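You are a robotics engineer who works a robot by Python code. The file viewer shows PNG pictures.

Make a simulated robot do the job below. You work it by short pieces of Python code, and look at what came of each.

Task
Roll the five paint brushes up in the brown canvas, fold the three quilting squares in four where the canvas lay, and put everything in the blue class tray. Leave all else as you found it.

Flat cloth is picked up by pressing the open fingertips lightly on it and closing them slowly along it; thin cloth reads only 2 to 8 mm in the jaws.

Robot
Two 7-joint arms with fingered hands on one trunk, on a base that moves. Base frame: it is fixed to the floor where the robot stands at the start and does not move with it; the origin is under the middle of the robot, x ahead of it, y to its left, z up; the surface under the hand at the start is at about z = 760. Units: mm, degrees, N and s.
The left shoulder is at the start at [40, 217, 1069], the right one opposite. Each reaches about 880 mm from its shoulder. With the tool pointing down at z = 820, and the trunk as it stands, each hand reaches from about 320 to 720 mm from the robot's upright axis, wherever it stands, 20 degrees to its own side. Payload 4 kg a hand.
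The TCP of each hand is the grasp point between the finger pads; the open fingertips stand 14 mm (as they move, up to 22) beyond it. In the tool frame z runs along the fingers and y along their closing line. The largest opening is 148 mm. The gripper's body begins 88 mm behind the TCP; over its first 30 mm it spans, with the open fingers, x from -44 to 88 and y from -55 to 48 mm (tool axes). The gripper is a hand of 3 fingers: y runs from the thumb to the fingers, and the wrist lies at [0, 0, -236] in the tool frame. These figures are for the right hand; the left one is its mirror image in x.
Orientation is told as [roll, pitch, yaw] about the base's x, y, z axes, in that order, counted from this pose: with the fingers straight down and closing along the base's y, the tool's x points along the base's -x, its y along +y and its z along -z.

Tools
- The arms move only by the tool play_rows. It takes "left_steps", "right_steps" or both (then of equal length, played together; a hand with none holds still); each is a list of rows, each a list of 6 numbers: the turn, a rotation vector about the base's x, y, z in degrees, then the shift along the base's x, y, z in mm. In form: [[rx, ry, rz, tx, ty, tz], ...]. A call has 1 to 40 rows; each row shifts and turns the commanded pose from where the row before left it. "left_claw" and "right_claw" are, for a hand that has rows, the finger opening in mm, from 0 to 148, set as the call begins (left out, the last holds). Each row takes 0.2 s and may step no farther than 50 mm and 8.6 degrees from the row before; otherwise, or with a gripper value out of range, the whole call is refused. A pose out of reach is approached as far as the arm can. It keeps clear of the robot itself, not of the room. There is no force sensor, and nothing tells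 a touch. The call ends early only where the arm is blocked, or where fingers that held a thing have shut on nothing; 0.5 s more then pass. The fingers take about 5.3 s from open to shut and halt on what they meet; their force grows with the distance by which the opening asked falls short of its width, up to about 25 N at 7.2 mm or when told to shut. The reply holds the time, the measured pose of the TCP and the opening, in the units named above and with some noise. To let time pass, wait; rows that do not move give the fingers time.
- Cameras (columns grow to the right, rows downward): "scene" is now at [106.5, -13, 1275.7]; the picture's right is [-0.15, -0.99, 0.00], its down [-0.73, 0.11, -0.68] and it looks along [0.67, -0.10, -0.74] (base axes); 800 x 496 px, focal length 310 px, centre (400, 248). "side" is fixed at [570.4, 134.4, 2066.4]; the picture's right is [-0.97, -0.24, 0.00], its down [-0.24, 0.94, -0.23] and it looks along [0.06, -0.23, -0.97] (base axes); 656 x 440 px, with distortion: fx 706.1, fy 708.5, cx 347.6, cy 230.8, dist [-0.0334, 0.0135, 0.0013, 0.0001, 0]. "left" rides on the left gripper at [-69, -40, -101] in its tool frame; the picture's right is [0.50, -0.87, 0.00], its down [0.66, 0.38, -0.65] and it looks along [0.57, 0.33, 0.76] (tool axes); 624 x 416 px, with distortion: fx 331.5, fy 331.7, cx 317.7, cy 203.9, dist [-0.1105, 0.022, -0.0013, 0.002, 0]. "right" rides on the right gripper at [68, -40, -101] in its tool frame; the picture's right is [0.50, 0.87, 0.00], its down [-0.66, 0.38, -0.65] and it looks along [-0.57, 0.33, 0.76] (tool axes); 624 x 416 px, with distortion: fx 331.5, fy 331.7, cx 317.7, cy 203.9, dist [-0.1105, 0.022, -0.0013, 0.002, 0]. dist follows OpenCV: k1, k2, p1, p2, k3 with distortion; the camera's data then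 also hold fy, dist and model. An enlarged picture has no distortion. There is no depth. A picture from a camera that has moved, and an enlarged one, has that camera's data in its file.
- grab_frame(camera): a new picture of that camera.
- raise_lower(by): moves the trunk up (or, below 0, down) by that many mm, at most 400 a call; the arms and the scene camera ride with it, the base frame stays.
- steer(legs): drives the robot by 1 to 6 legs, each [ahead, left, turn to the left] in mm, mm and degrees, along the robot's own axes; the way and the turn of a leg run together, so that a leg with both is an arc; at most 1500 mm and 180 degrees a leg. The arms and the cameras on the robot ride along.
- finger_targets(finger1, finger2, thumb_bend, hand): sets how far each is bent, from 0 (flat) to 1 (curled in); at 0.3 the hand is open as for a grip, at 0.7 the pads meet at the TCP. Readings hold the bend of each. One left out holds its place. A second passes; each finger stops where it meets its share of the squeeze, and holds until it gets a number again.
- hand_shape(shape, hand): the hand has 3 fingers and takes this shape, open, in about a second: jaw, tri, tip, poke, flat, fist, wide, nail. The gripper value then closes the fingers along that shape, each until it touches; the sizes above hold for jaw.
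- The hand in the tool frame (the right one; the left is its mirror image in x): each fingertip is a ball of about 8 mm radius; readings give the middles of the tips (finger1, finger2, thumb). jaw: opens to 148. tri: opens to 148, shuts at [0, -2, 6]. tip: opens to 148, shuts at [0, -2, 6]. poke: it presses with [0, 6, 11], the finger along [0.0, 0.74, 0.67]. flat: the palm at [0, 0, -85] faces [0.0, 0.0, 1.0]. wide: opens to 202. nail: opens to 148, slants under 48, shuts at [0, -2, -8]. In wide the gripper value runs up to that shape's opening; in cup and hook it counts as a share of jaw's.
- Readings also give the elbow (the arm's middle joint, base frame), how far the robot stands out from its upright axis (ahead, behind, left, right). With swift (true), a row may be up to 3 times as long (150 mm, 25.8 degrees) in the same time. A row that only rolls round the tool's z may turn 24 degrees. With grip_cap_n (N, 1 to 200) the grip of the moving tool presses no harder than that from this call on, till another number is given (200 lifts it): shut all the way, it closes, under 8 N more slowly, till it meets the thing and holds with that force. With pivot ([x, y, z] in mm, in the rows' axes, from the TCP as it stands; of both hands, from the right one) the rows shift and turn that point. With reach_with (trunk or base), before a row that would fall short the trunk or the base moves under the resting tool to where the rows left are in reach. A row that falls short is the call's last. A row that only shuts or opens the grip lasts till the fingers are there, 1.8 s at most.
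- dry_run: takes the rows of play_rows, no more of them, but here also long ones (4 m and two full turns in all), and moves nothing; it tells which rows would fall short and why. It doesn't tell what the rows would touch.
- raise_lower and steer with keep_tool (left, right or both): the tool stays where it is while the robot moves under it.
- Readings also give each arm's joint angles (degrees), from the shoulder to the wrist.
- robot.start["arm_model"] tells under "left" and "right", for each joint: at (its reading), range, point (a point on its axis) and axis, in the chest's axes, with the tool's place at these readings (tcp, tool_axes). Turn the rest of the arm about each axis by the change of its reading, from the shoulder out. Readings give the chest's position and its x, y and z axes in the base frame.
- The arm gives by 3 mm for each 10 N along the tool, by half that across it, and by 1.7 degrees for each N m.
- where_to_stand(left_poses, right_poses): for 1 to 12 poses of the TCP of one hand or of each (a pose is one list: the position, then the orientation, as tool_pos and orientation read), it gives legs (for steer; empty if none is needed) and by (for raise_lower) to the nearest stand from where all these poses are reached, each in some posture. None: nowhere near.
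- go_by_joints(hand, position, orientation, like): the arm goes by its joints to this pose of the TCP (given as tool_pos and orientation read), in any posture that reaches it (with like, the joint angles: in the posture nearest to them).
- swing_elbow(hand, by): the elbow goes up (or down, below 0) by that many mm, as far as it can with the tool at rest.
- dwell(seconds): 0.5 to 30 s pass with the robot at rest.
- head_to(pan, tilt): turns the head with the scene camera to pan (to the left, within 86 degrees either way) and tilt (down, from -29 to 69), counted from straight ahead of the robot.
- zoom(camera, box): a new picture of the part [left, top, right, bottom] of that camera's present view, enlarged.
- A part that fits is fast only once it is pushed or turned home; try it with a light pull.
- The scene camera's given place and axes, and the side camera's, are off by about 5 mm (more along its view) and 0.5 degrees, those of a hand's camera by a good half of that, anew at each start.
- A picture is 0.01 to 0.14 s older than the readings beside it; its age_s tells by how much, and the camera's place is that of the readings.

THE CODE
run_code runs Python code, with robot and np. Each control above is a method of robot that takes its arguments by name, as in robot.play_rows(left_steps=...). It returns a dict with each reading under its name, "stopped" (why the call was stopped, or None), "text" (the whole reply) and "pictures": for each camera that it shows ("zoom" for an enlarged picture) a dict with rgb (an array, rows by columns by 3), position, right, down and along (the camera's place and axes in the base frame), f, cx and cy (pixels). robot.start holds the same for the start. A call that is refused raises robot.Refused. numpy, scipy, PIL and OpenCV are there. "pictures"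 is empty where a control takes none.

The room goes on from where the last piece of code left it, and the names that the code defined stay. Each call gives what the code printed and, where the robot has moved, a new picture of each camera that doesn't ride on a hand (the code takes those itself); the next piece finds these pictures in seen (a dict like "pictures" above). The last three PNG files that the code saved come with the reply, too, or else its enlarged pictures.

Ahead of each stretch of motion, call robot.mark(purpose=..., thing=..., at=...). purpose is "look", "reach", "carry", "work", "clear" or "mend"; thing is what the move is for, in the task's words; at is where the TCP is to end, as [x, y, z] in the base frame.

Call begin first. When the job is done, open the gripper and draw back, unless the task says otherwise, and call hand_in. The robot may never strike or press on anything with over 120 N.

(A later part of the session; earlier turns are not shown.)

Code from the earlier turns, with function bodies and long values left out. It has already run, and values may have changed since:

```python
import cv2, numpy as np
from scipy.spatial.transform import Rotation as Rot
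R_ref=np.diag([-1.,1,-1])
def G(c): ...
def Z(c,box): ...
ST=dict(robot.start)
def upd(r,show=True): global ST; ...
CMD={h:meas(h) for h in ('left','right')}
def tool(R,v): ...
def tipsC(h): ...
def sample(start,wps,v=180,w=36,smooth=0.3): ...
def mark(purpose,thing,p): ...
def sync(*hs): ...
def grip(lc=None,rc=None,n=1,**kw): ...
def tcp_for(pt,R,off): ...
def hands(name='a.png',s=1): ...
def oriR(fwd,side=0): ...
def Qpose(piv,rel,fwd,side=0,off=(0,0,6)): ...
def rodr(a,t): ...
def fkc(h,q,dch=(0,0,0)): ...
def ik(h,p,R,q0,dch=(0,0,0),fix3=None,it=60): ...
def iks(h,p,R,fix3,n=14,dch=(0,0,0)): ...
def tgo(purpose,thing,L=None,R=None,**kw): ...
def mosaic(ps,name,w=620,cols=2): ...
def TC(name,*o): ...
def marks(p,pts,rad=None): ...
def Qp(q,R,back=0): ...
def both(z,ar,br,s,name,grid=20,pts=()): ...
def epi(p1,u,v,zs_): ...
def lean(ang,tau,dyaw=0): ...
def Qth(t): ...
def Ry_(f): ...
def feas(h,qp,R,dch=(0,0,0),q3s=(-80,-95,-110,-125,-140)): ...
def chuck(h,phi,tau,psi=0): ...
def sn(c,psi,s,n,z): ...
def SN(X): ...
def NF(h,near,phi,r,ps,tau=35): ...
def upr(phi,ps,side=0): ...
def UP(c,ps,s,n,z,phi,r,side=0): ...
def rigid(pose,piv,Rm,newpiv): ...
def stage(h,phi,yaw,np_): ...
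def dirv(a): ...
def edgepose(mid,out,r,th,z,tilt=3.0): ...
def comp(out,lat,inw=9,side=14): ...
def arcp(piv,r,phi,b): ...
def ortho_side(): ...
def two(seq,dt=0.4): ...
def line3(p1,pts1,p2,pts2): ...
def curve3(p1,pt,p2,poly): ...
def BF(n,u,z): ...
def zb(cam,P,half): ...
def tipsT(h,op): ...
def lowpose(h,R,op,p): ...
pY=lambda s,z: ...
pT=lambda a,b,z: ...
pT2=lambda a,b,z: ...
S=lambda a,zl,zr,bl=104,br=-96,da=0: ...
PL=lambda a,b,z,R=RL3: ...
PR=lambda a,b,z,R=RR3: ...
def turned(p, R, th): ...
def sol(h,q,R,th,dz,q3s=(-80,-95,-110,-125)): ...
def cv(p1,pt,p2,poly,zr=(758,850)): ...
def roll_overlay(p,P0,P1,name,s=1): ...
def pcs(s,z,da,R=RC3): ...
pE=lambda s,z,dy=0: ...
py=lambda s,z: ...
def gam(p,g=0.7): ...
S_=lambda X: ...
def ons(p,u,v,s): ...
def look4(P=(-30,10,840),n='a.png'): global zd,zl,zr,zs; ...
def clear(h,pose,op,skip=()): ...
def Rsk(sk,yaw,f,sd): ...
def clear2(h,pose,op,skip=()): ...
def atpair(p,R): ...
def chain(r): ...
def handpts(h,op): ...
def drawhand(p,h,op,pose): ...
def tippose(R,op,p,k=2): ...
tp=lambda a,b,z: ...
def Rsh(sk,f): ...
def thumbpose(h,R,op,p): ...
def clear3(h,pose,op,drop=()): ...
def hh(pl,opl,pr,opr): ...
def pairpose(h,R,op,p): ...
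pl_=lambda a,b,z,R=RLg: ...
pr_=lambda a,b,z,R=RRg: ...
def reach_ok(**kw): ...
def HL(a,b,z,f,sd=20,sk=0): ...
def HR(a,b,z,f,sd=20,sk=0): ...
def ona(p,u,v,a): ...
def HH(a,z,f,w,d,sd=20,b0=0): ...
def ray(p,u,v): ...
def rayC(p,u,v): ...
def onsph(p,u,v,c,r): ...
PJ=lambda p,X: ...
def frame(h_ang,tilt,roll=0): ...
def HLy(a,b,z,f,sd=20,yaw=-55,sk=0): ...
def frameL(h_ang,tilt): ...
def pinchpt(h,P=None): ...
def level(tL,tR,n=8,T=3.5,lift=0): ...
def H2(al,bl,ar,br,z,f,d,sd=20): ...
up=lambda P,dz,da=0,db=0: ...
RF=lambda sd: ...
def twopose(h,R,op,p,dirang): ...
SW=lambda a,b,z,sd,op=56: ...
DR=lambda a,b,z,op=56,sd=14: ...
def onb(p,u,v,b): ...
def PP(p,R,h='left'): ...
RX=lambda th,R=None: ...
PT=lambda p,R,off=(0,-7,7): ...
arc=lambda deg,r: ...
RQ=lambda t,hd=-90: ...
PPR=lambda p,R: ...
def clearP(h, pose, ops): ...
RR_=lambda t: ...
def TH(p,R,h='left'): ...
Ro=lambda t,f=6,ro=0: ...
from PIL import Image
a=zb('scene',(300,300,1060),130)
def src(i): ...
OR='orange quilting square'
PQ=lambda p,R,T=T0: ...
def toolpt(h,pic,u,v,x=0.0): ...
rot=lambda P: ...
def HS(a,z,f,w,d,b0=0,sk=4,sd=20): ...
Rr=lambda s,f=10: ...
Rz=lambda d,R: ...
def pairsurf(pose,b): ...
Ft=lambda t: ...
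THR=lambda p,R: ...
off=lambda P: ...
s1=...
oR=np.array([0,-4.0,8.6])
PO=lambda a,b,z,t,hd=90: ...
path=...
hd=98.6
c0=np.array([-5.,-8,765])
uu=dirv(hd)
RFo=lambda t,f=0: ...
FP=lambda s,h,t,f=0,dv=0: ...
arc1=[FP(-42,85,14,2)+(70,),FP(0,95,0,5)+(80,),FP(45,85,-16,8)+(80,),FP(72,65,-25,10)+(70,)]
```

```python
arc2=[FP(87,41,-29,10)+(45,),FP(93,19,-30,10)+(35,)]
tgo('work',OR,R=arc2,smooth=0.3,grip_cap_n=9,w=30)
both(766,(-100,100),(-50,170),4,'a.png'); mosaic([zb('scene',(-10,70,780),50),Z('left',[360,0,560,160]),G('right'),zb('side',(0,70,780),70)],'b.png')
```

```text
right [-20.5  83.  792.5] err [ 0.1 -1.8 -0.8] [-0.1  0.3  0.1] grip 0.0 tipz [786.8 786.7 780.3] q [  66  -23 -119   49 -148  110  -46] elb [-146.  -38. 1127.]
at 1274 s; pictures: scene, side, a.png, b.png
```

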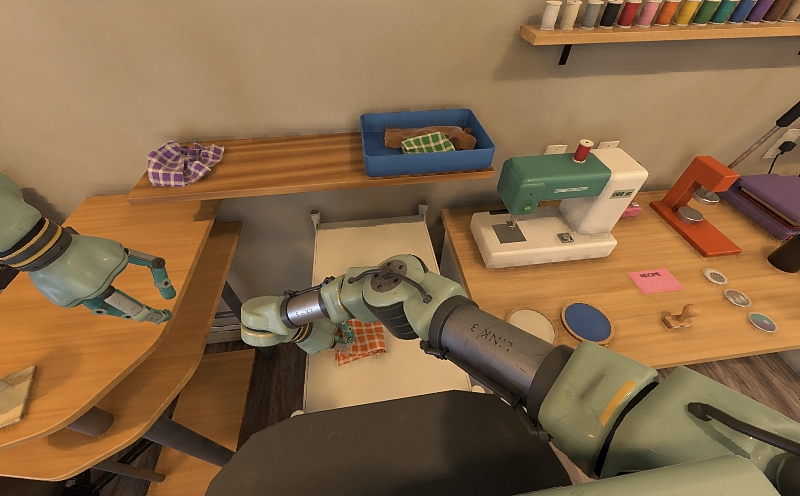

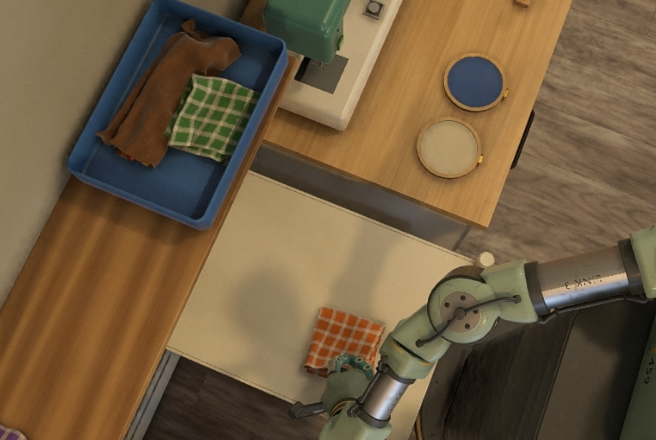

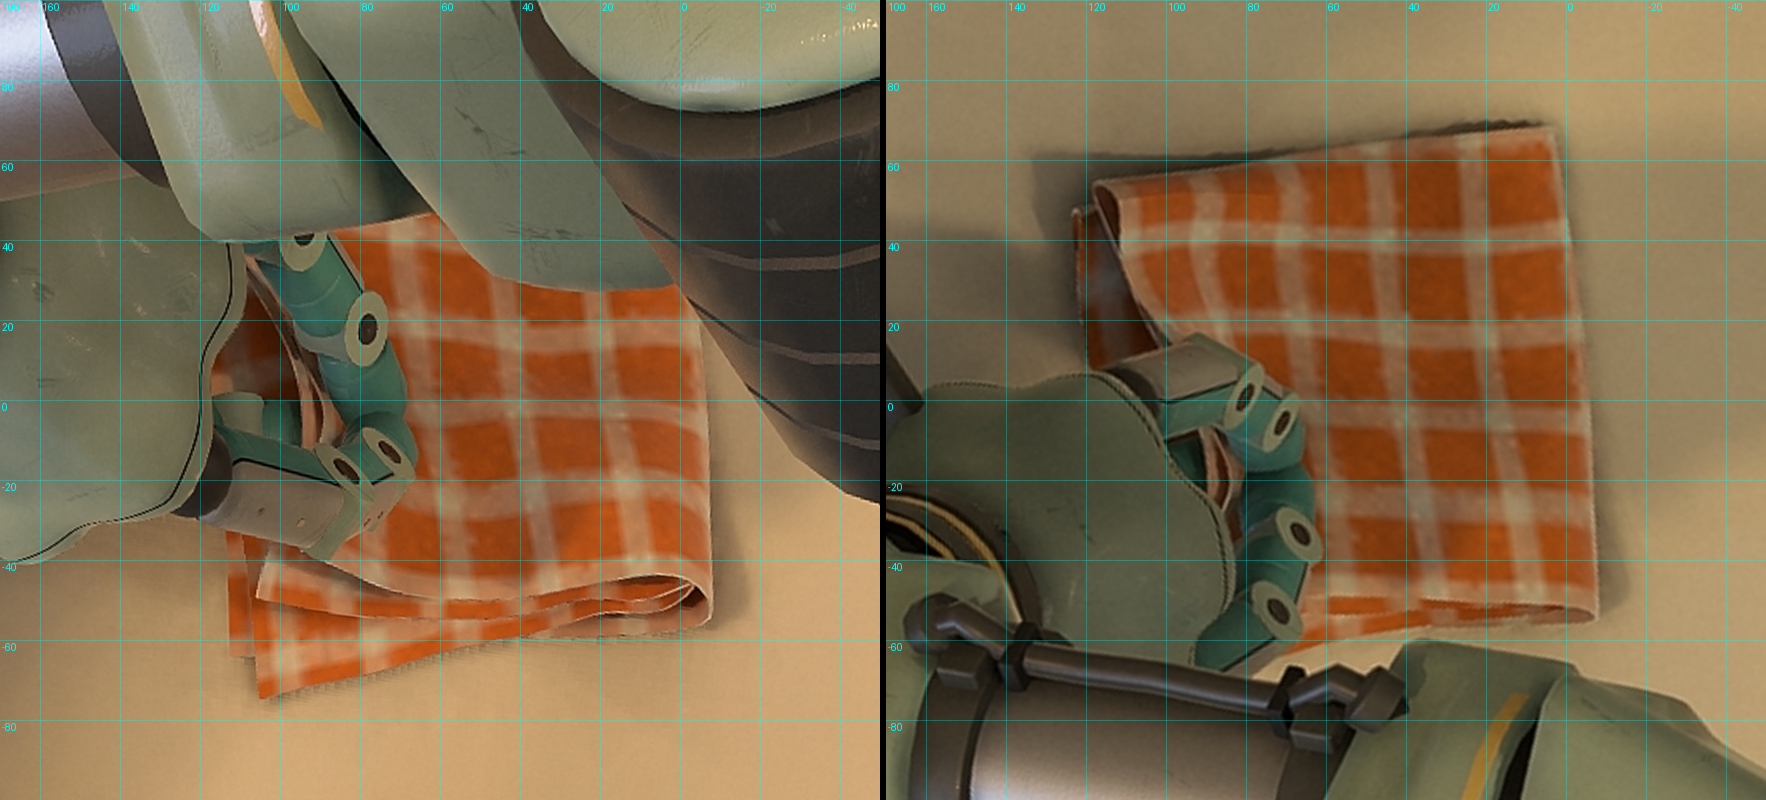

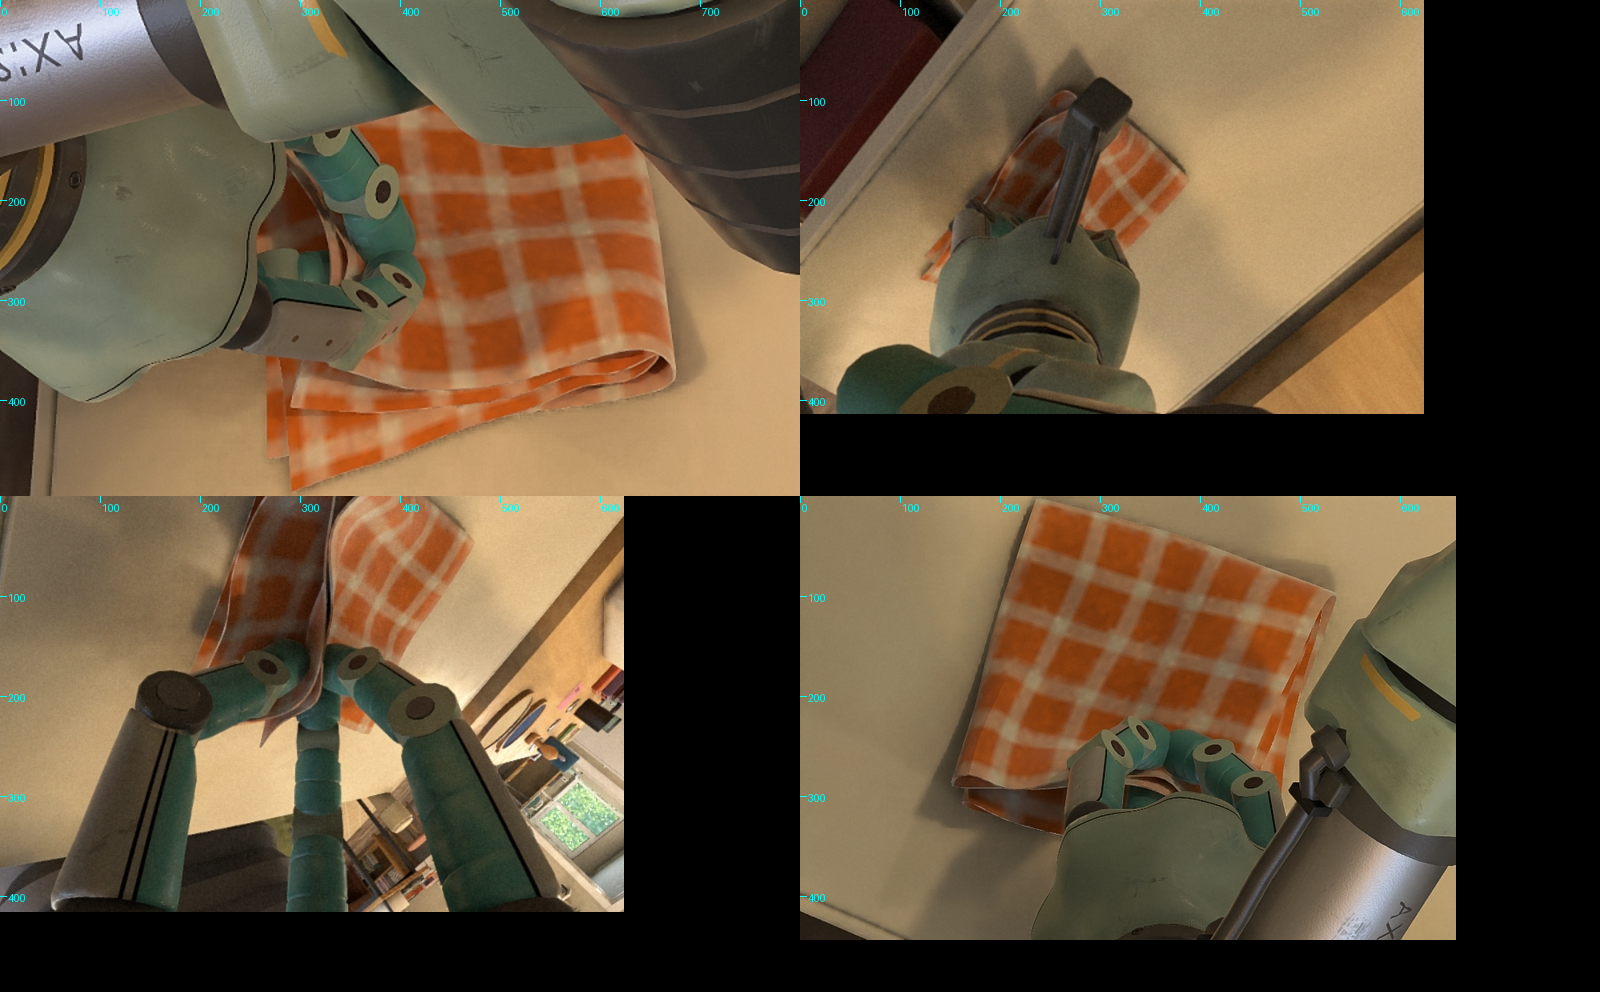

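```python
out=[FP(95,21,-29,10)+(6,),FP(112,21,-24,10)+(35,),FP(140,24,-15,10)+(55,),FP(146,60,-4,10)+(70,)]
tgo('clear',OR,R=out,rc=24,smooth=0.25,w=22)
both(766,(-100,100),(-50,170),4,'a.png'); mosaic([zb('scene',(-10,60,770),45),Z('left',[360,0,560,160]),G('right'),zb('side',(0,60,770),70)],'b.png')
```

```text
right [-27.8 131.8 833.4] err [ 0.1 -1.2 -0.4] [ 0.  -0.  -0.3] grip 22.9 tipz [831.6 825.6 825.4] q [  71   -9 -104   76 -146   95  -33] elb [-101. -121. 1147.]
at 1277 s; pictures: scene, side, a.png, b.png
```

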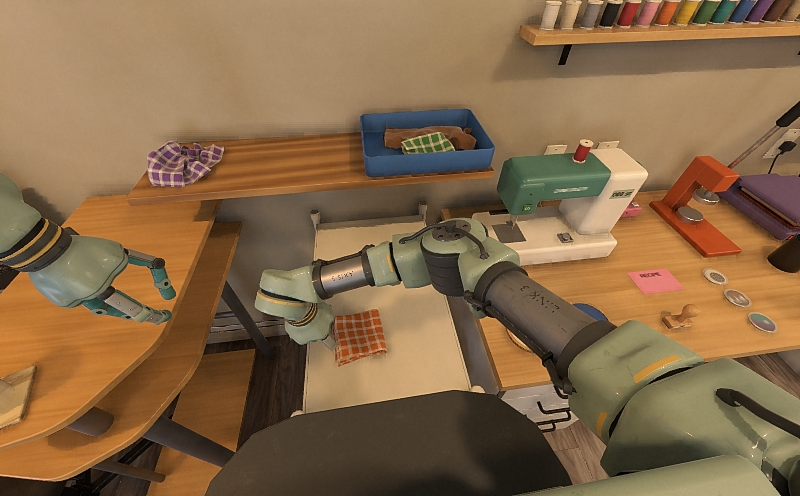

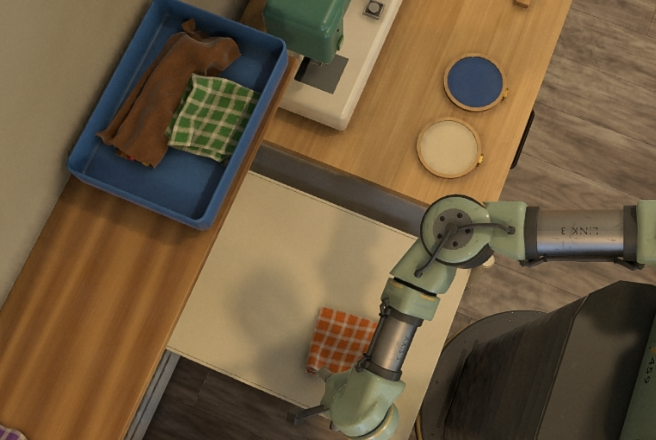

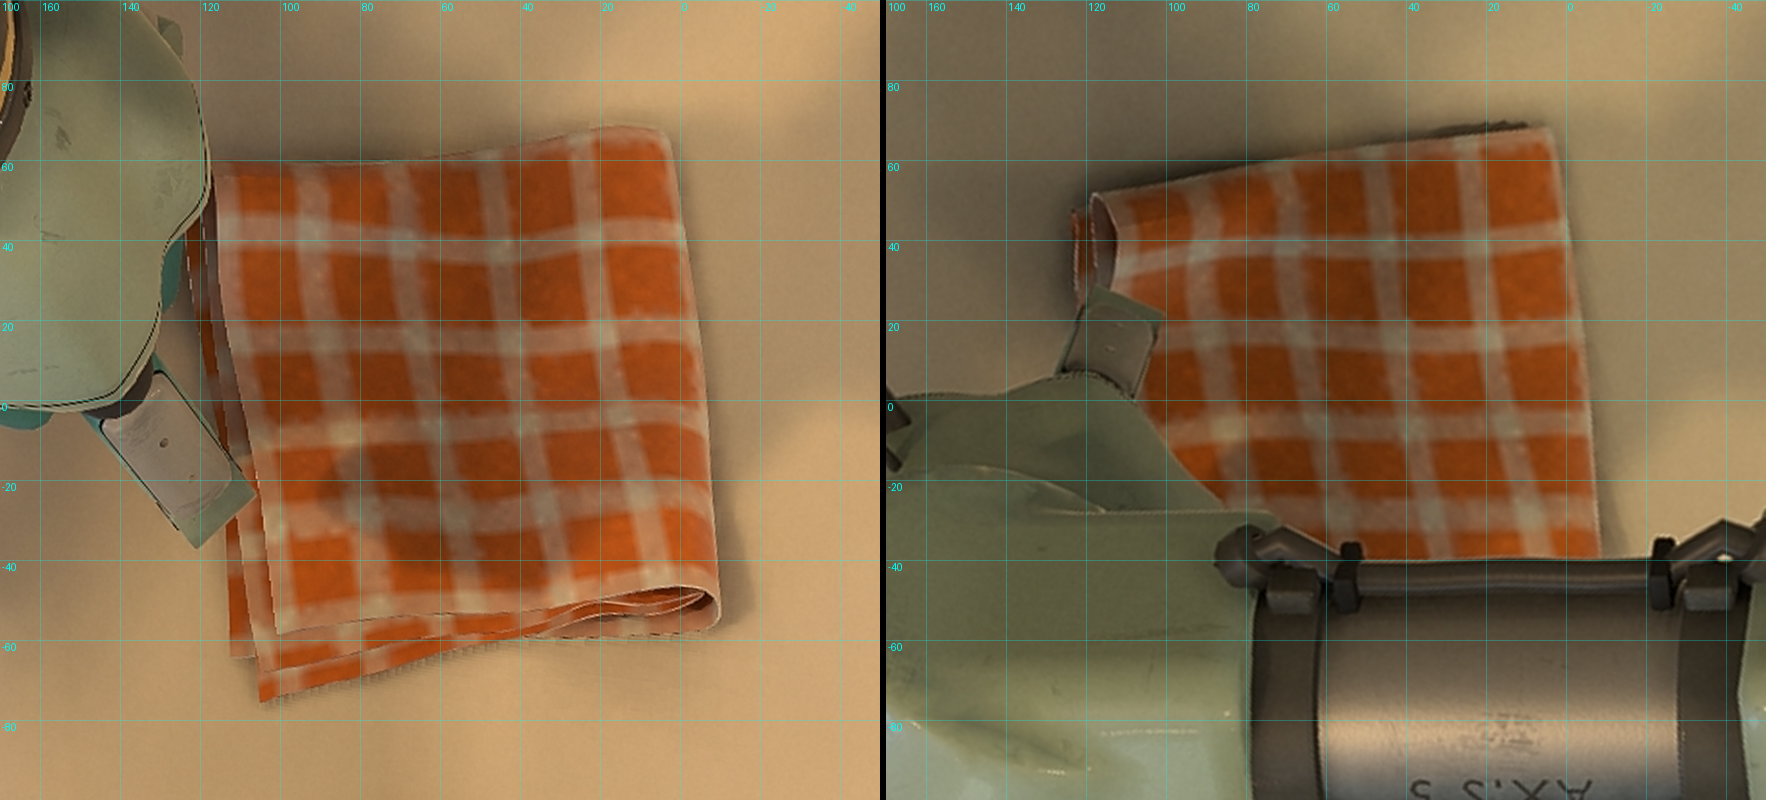

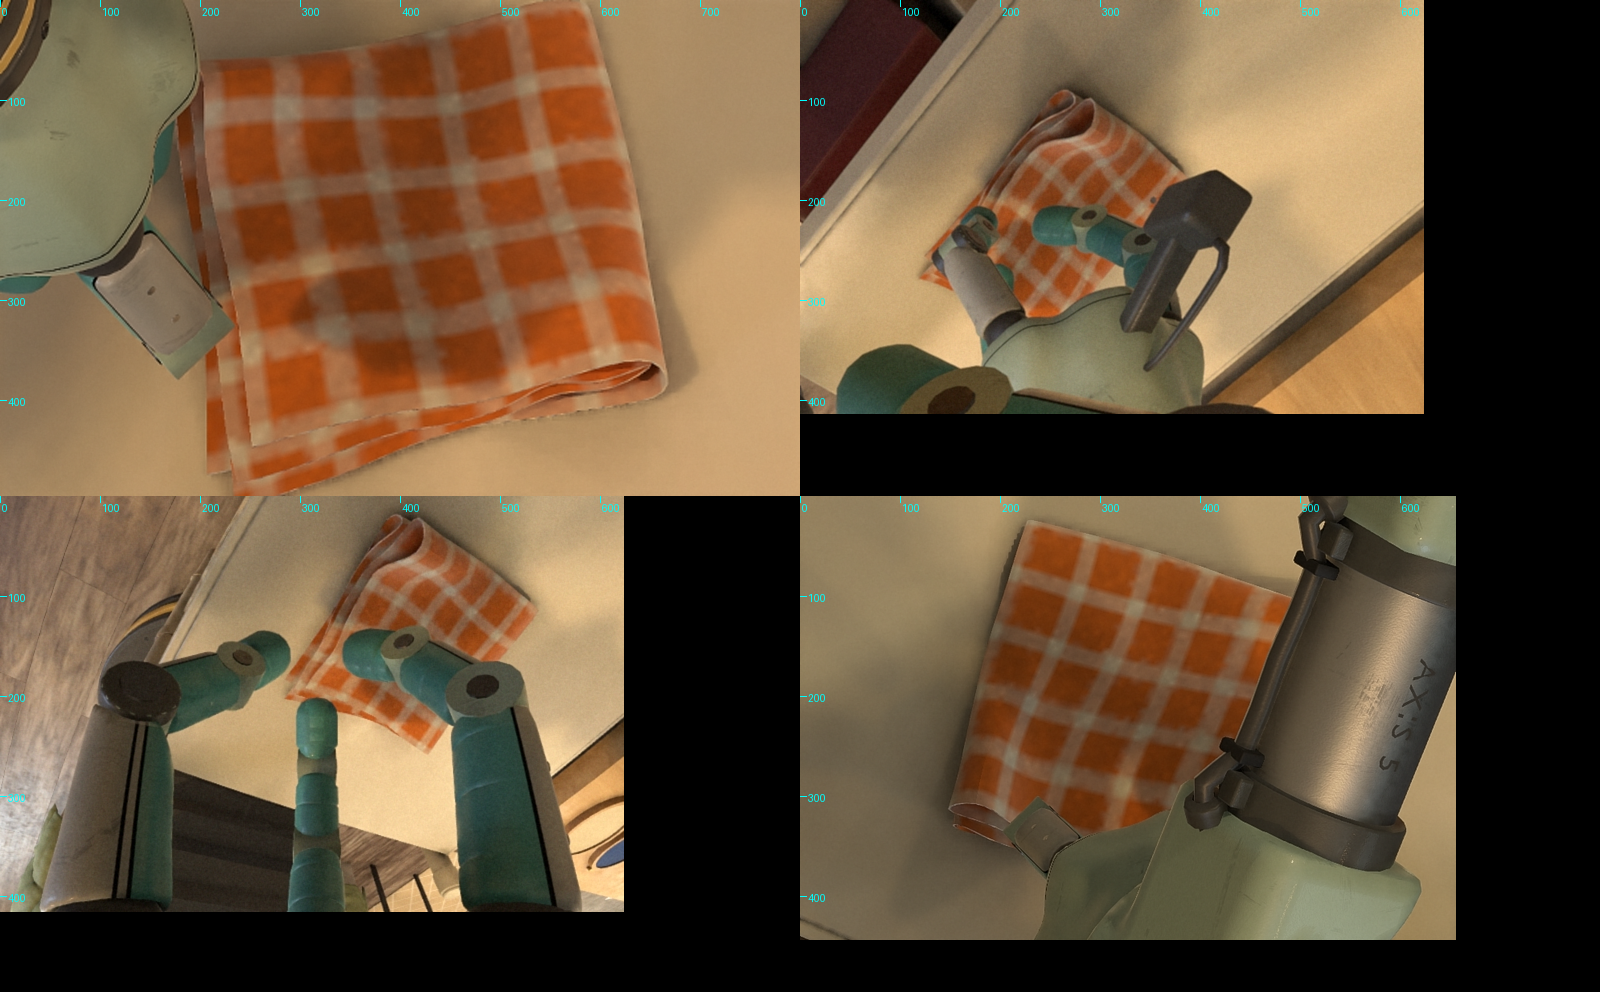

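```python
mark('reach',OR,(4,28,770))
upd(robot.finger_targets(finger1=0.68,finger2=0.68,thumb_bend=0.15,hand='right'),False); T=np.array(ST['right_fingertips']); print(T)
tgo('reach',OR,R=[PPR((0,50,815),frame(97,12,90))+(110,),PPR((3,30,786),frame(97,16,90))+(70,),PPR((3,30,776),frame(97,16,90))+(35,),PPR((3,30,770.2),frame(97,16,90))+(15,)],w=36)
print(tipsC('right'))
T1=np.array(ST['right_fingertips'])[:2].mean(0)
mosaic([zb('scene',(4,30,770),55),G('right')],'a.png')
```

```text
[[ 10.    5.6   6.1]
 [ -9.9   6.3   6. ]
 [  0.  -55.6   9.9]]
right [  2.3  32.5 778.1] err [-0.1 -1.5  0.4] [-0.   0.2  0. ] grip 95.5 tipz [770.7 770.6 812.6] q [  60   15  -91   77 -129   73  -53] elb [-119. -269. 1089.]
[[ 12.7  30.  770.7]
 [ -7.   26.9 770.6]
 [ -9.1 128.9 812.6]]
at 1281 s; pictures: scene, side, a.png
```

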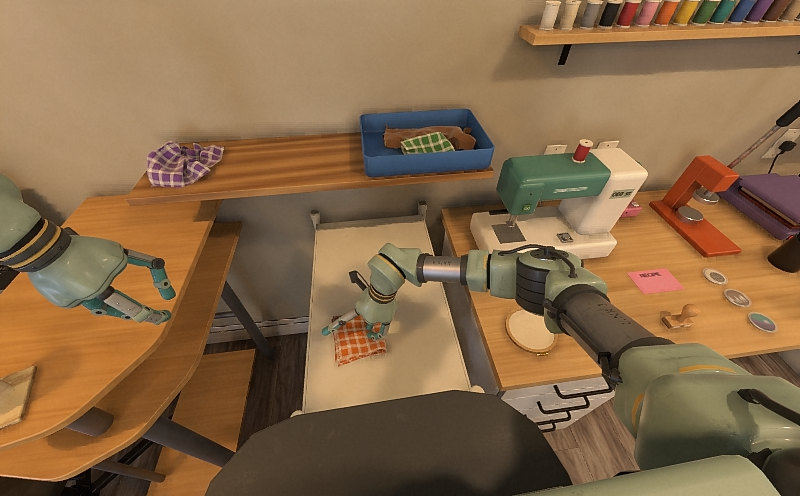

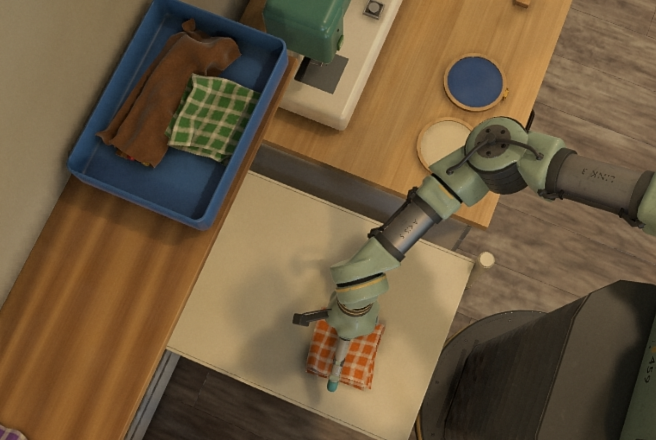

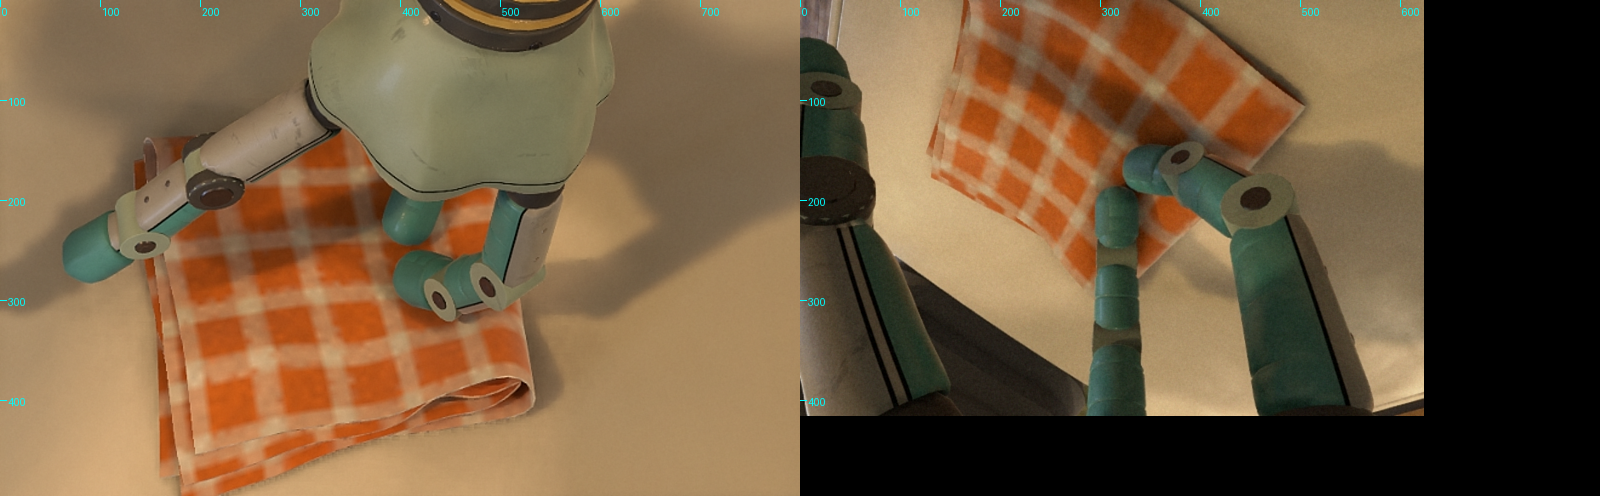

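```python
print(ST['right_fingertips'])
path=[PQ((6,-60,770.2),frame(92,16,90),T1)+(80,),PQ((10,-171.5,770.2),frame(90,16,90),T1)+(80,),('wait',0.2),PQ((10,-176,794),frame(90,16,90),T1)+(50,),PQ((10,-213,790),frame(90,16,90),T1)+(75,)]
tgo('carry',OR,R=path,smooth=0.25)
both(765,(-90,100),(-250,-50),4,'a.png'); hands('b.png')
```

```text
[[10.0, 5.6, 6.1], [-9.9, 6.3, 6.0], [0.3, -102.9, -6.4]]
right [  10.  -211.2  797. ] err [ 0.  -2.3 -0.5] [-0.   0.3  0.2] grip 98.0 tipz [789.5 789.5 834. ] q [  58   46  -86   88 -119   70  -68] elb [-189. -447. 1128.]
at 1286 s; pictures: scene, side, a.png, b.png
```

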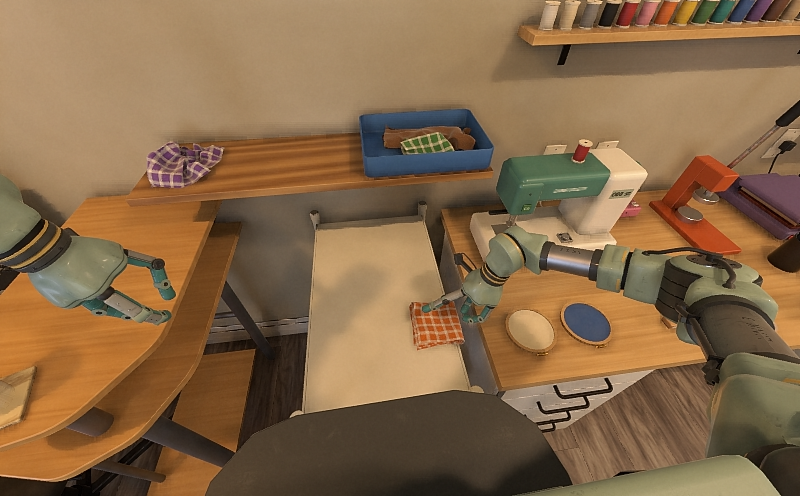

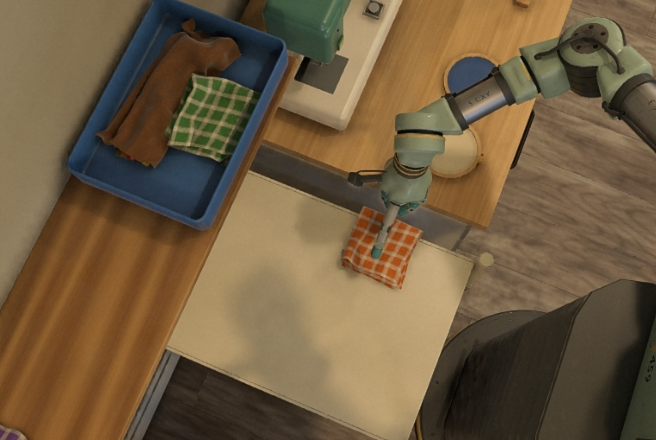

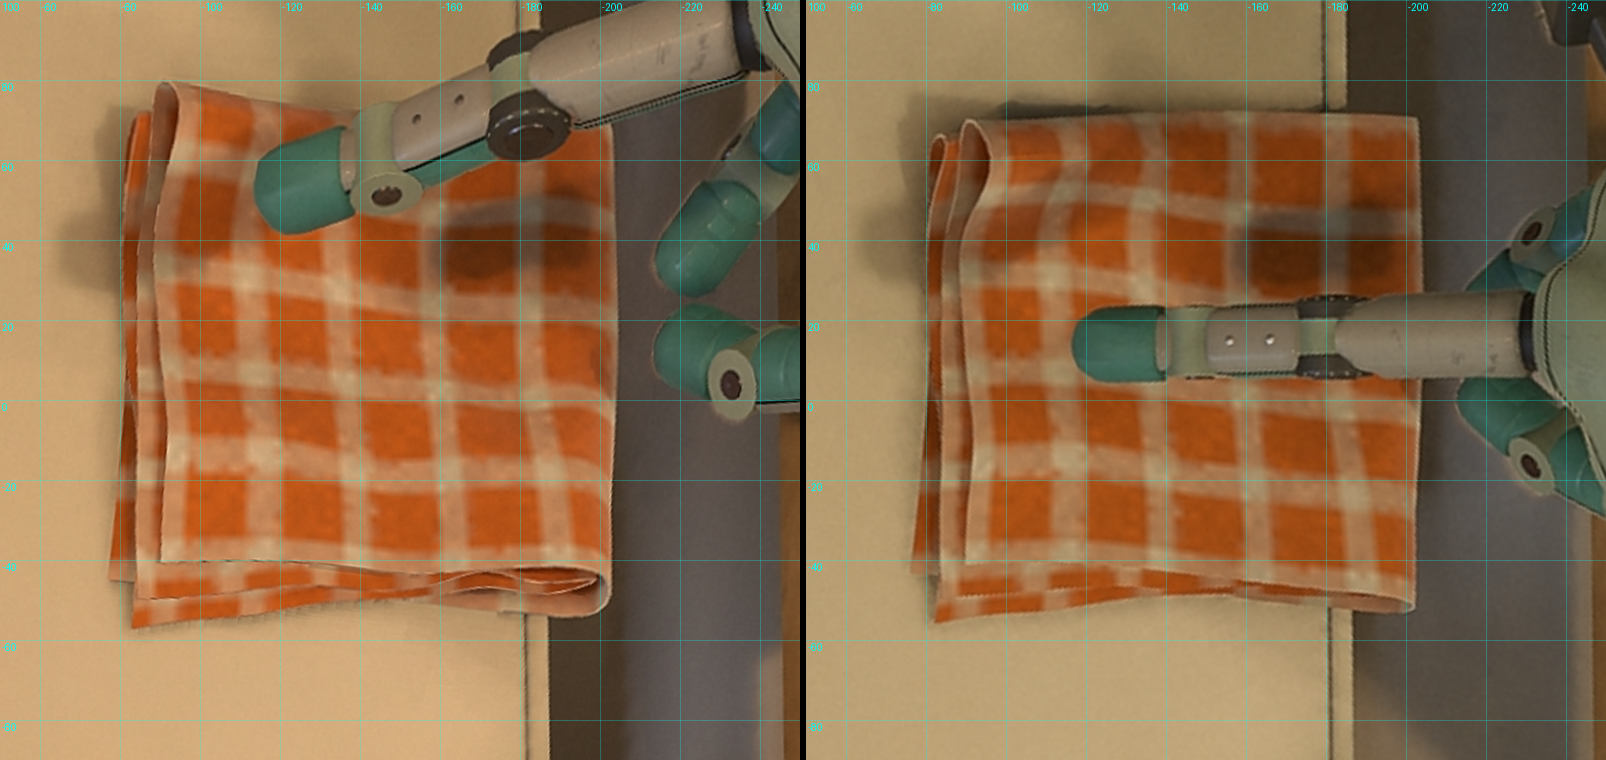

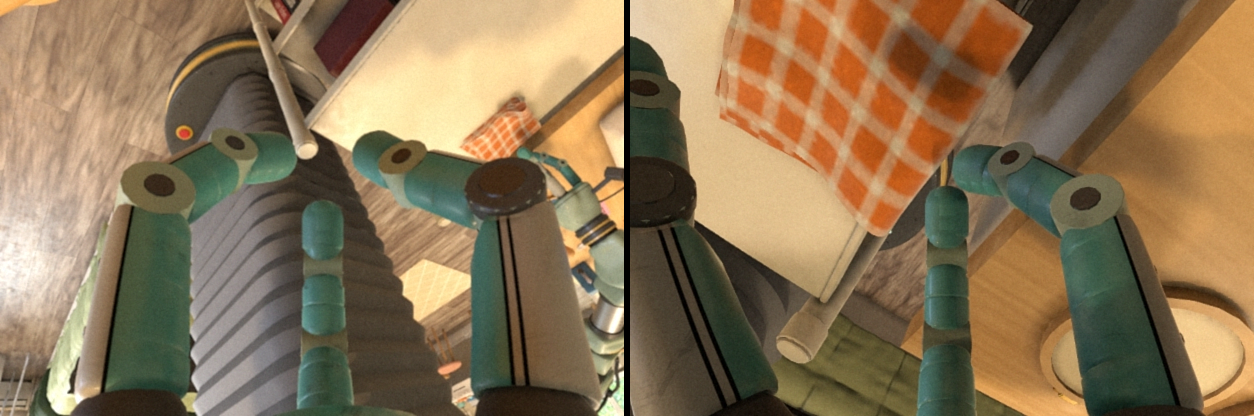

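```python
def spinegap(pose,b,z,r=4.5):
    T=np.array(ST['right_fingertips']); rp=np.hypot(*T[0,:2]); H=handpts('right',2*(rp-8))[:24]
    X=pose[0]+pose[1].apply(H[:,:3]@R_ref.T); return round((np.hypot(X[:,1]-b,X[:,2]-z)-H[:,3]-r).min(),1)
a0=10
sc=[PPR((a0,-213,765),Ft(16))+(45,),PPR((a0,-210.5,751),Ft(17))+(28,),PPR((a0,-203,740),Ft(21))+(24,),PPR((a0,-194.5,737),Ft(27))+(20,)]
rise=[PPR((a0,-194,748),Ft(33))+(18,),PPR((a0,-194,761),Ft(41))+(18,),PPR((a0,-193,773),Ft(47))+(18,)]
T=np.array(ST['right_fingertips']); S_=[off(s) for s in sample(CMD['right'],sc,w=16,smooth=0.1)]
cd=[clearP('right',o,('rdesk',))[0] for o in S_]; sg=[spinegap(o,-199,763) for o in S_]; tz=[round((o[0]+tool(o[1],T[2]))[2]) for o in S_]
print(cd,sg,tz)
assert min(cd)>=2 and min(sg)>0 and min(tz)>780
tgo('reach',OR,R=sc+rise,w=16,smooth=0.12); print(tipsC('right'))
zr=Z('right',[220,60,460,260]); ps=zb('scene',(10,-180,770),30); pd=zb('side',(10,-180,770),50); mosaic([G('right'),zr,ps,pd],'a.png')
```

```text
[27, 20, 15, 12, 9, 7, 5, 4, 5, 8, 7] [np.float64(12.8), np.float64(6.9), np.float64(3.5), np.float64(2.7), np.float64(3.7), np.float64(5.7), np.float64(5.7), np.float64(6.3), np.float64(6.1), np.float64(4.9), np.float64(4.1)] [827, 819, 810, 805, 800, 796, 795, 794, 794, 797, 800]
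right [  10.5 -195.3  780.6] err [ 0.5 -1.9 -0.9] [-0.1  0.2  0.1] grip 97.9 tipz [772.3 773.  863.6] q [  42   44  -68   67  -81   66 -112] elb [-229. -443. 1071.]
[[  20.4 -194.6  772.3]
 [   0.6 -193.9  773. ]
 [  11.2 -128.7  863.6]]
at 1291 s; pictures: scene, side, a.png
```

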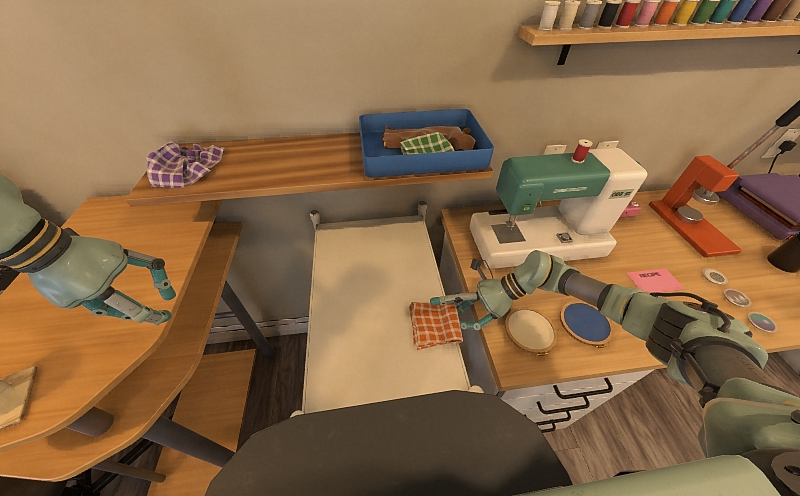

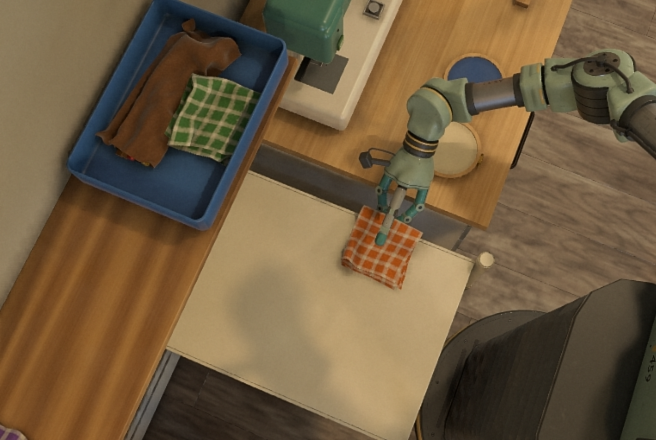

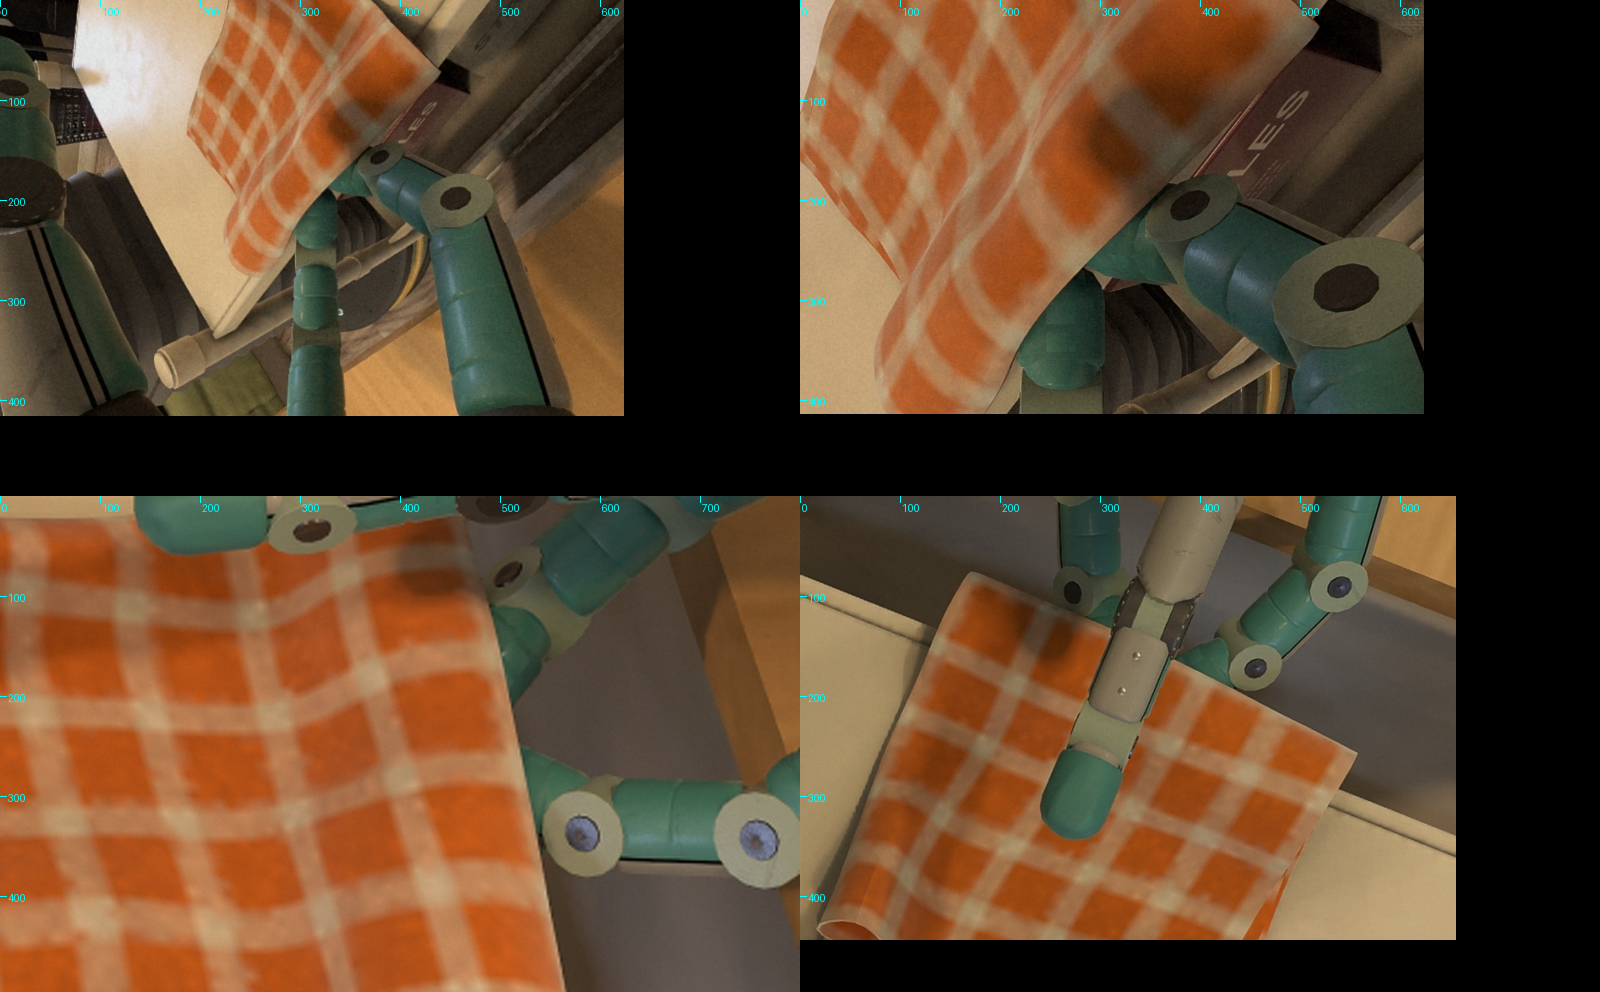

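```python
mark('reach',OR,CMD['right'][0])
upd(robot.finger_targets(thumb_bend=0.6,hand='right'),False); print(ST['right_fingertips'])
tgo('reach',OR,R=[('wait',2.0)],rc=0,grip_cap_n=9)
print(ST['right_fingertips'])
zr=Z('right',[230,100,420,230]); ps=zb('scene',(10,-190,775),30); mosaic([G('right'),zr,ps],'a.png')
```

```text
[[10.0, 5.6, 6.1], [-9.8, 4.6, 6.2], [0.1, -61.7, 11.8]]
right [  10.5 -195.3  780.8] err [ 0.5 -1.9 -0.7] [-0.   0.2  0.1] grip 0.0 tipz [774.1 773.8 786.1] q [  42   44  -68   67  -81   66 -112] elb [-229. -443. 1071.]
[[4.6, 2.0, 7.6], [-5.3, 2.0, 8.1], [0.8, -14.3, 7.6]]
at 1299 s; pictures: scene, side, a.png
```

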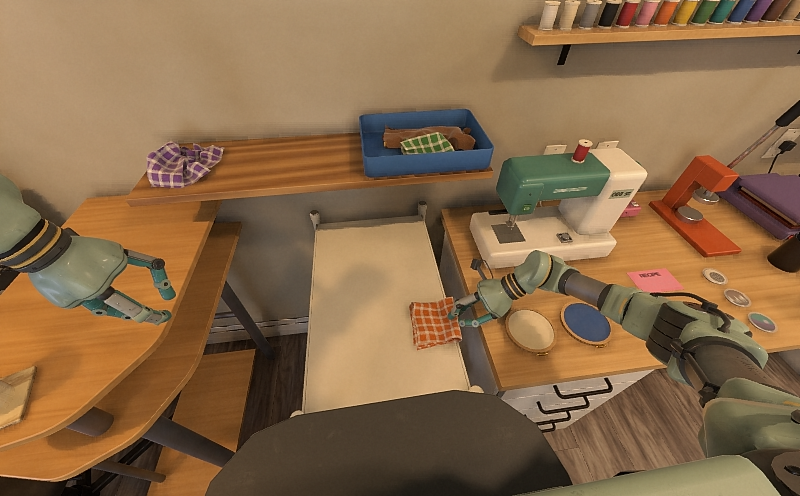

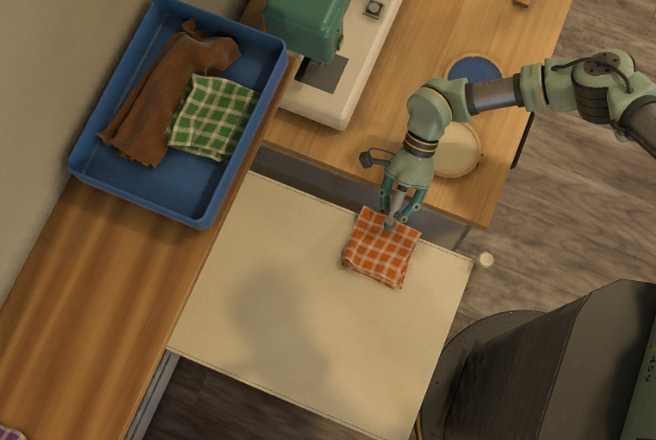

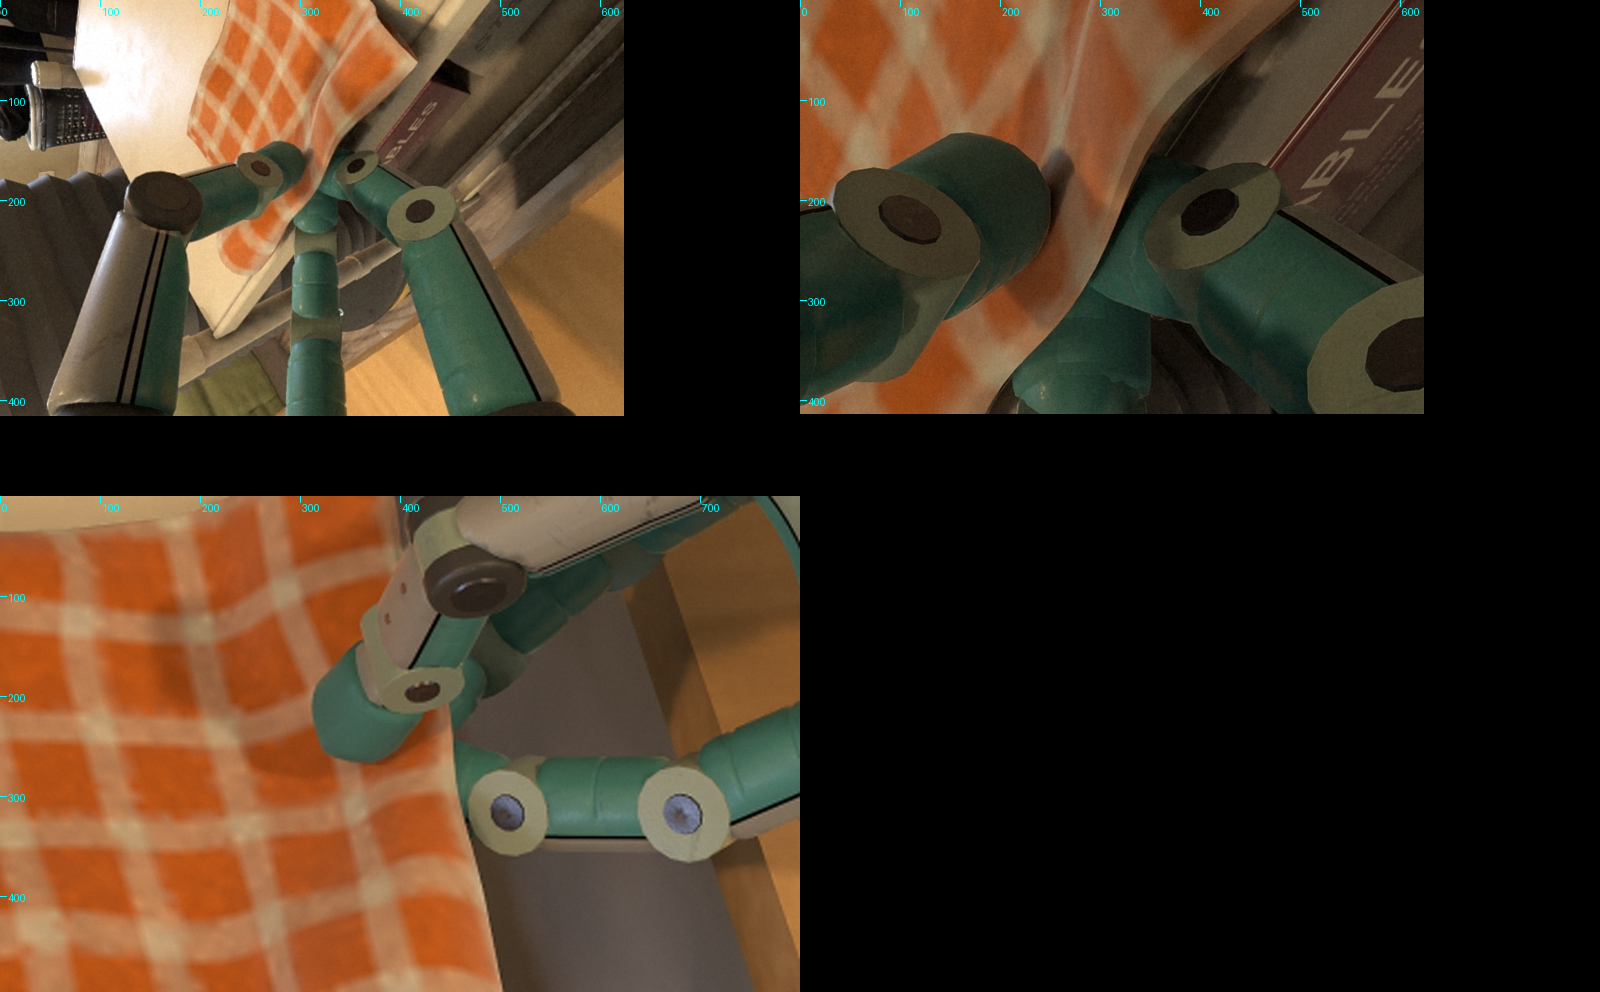

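```python
pA=zb('scene',(330,440,1075),45); Image.fromarray(pA['rgb']).resize((1600,992),Image.LANCZOS).save('a.png')
dA=Z('side',[0,380,90,440]); Image.fromarray(dA['rgb']).resize((1312,880),Image.LANCZOS).save('b.png')
Image.fromarray(a['rgb'] if isinstance(a,dict) else s1['rgb']).save('c.png') if False else None
```

```text
at 1299 s; pictures: a.png, b.png
```

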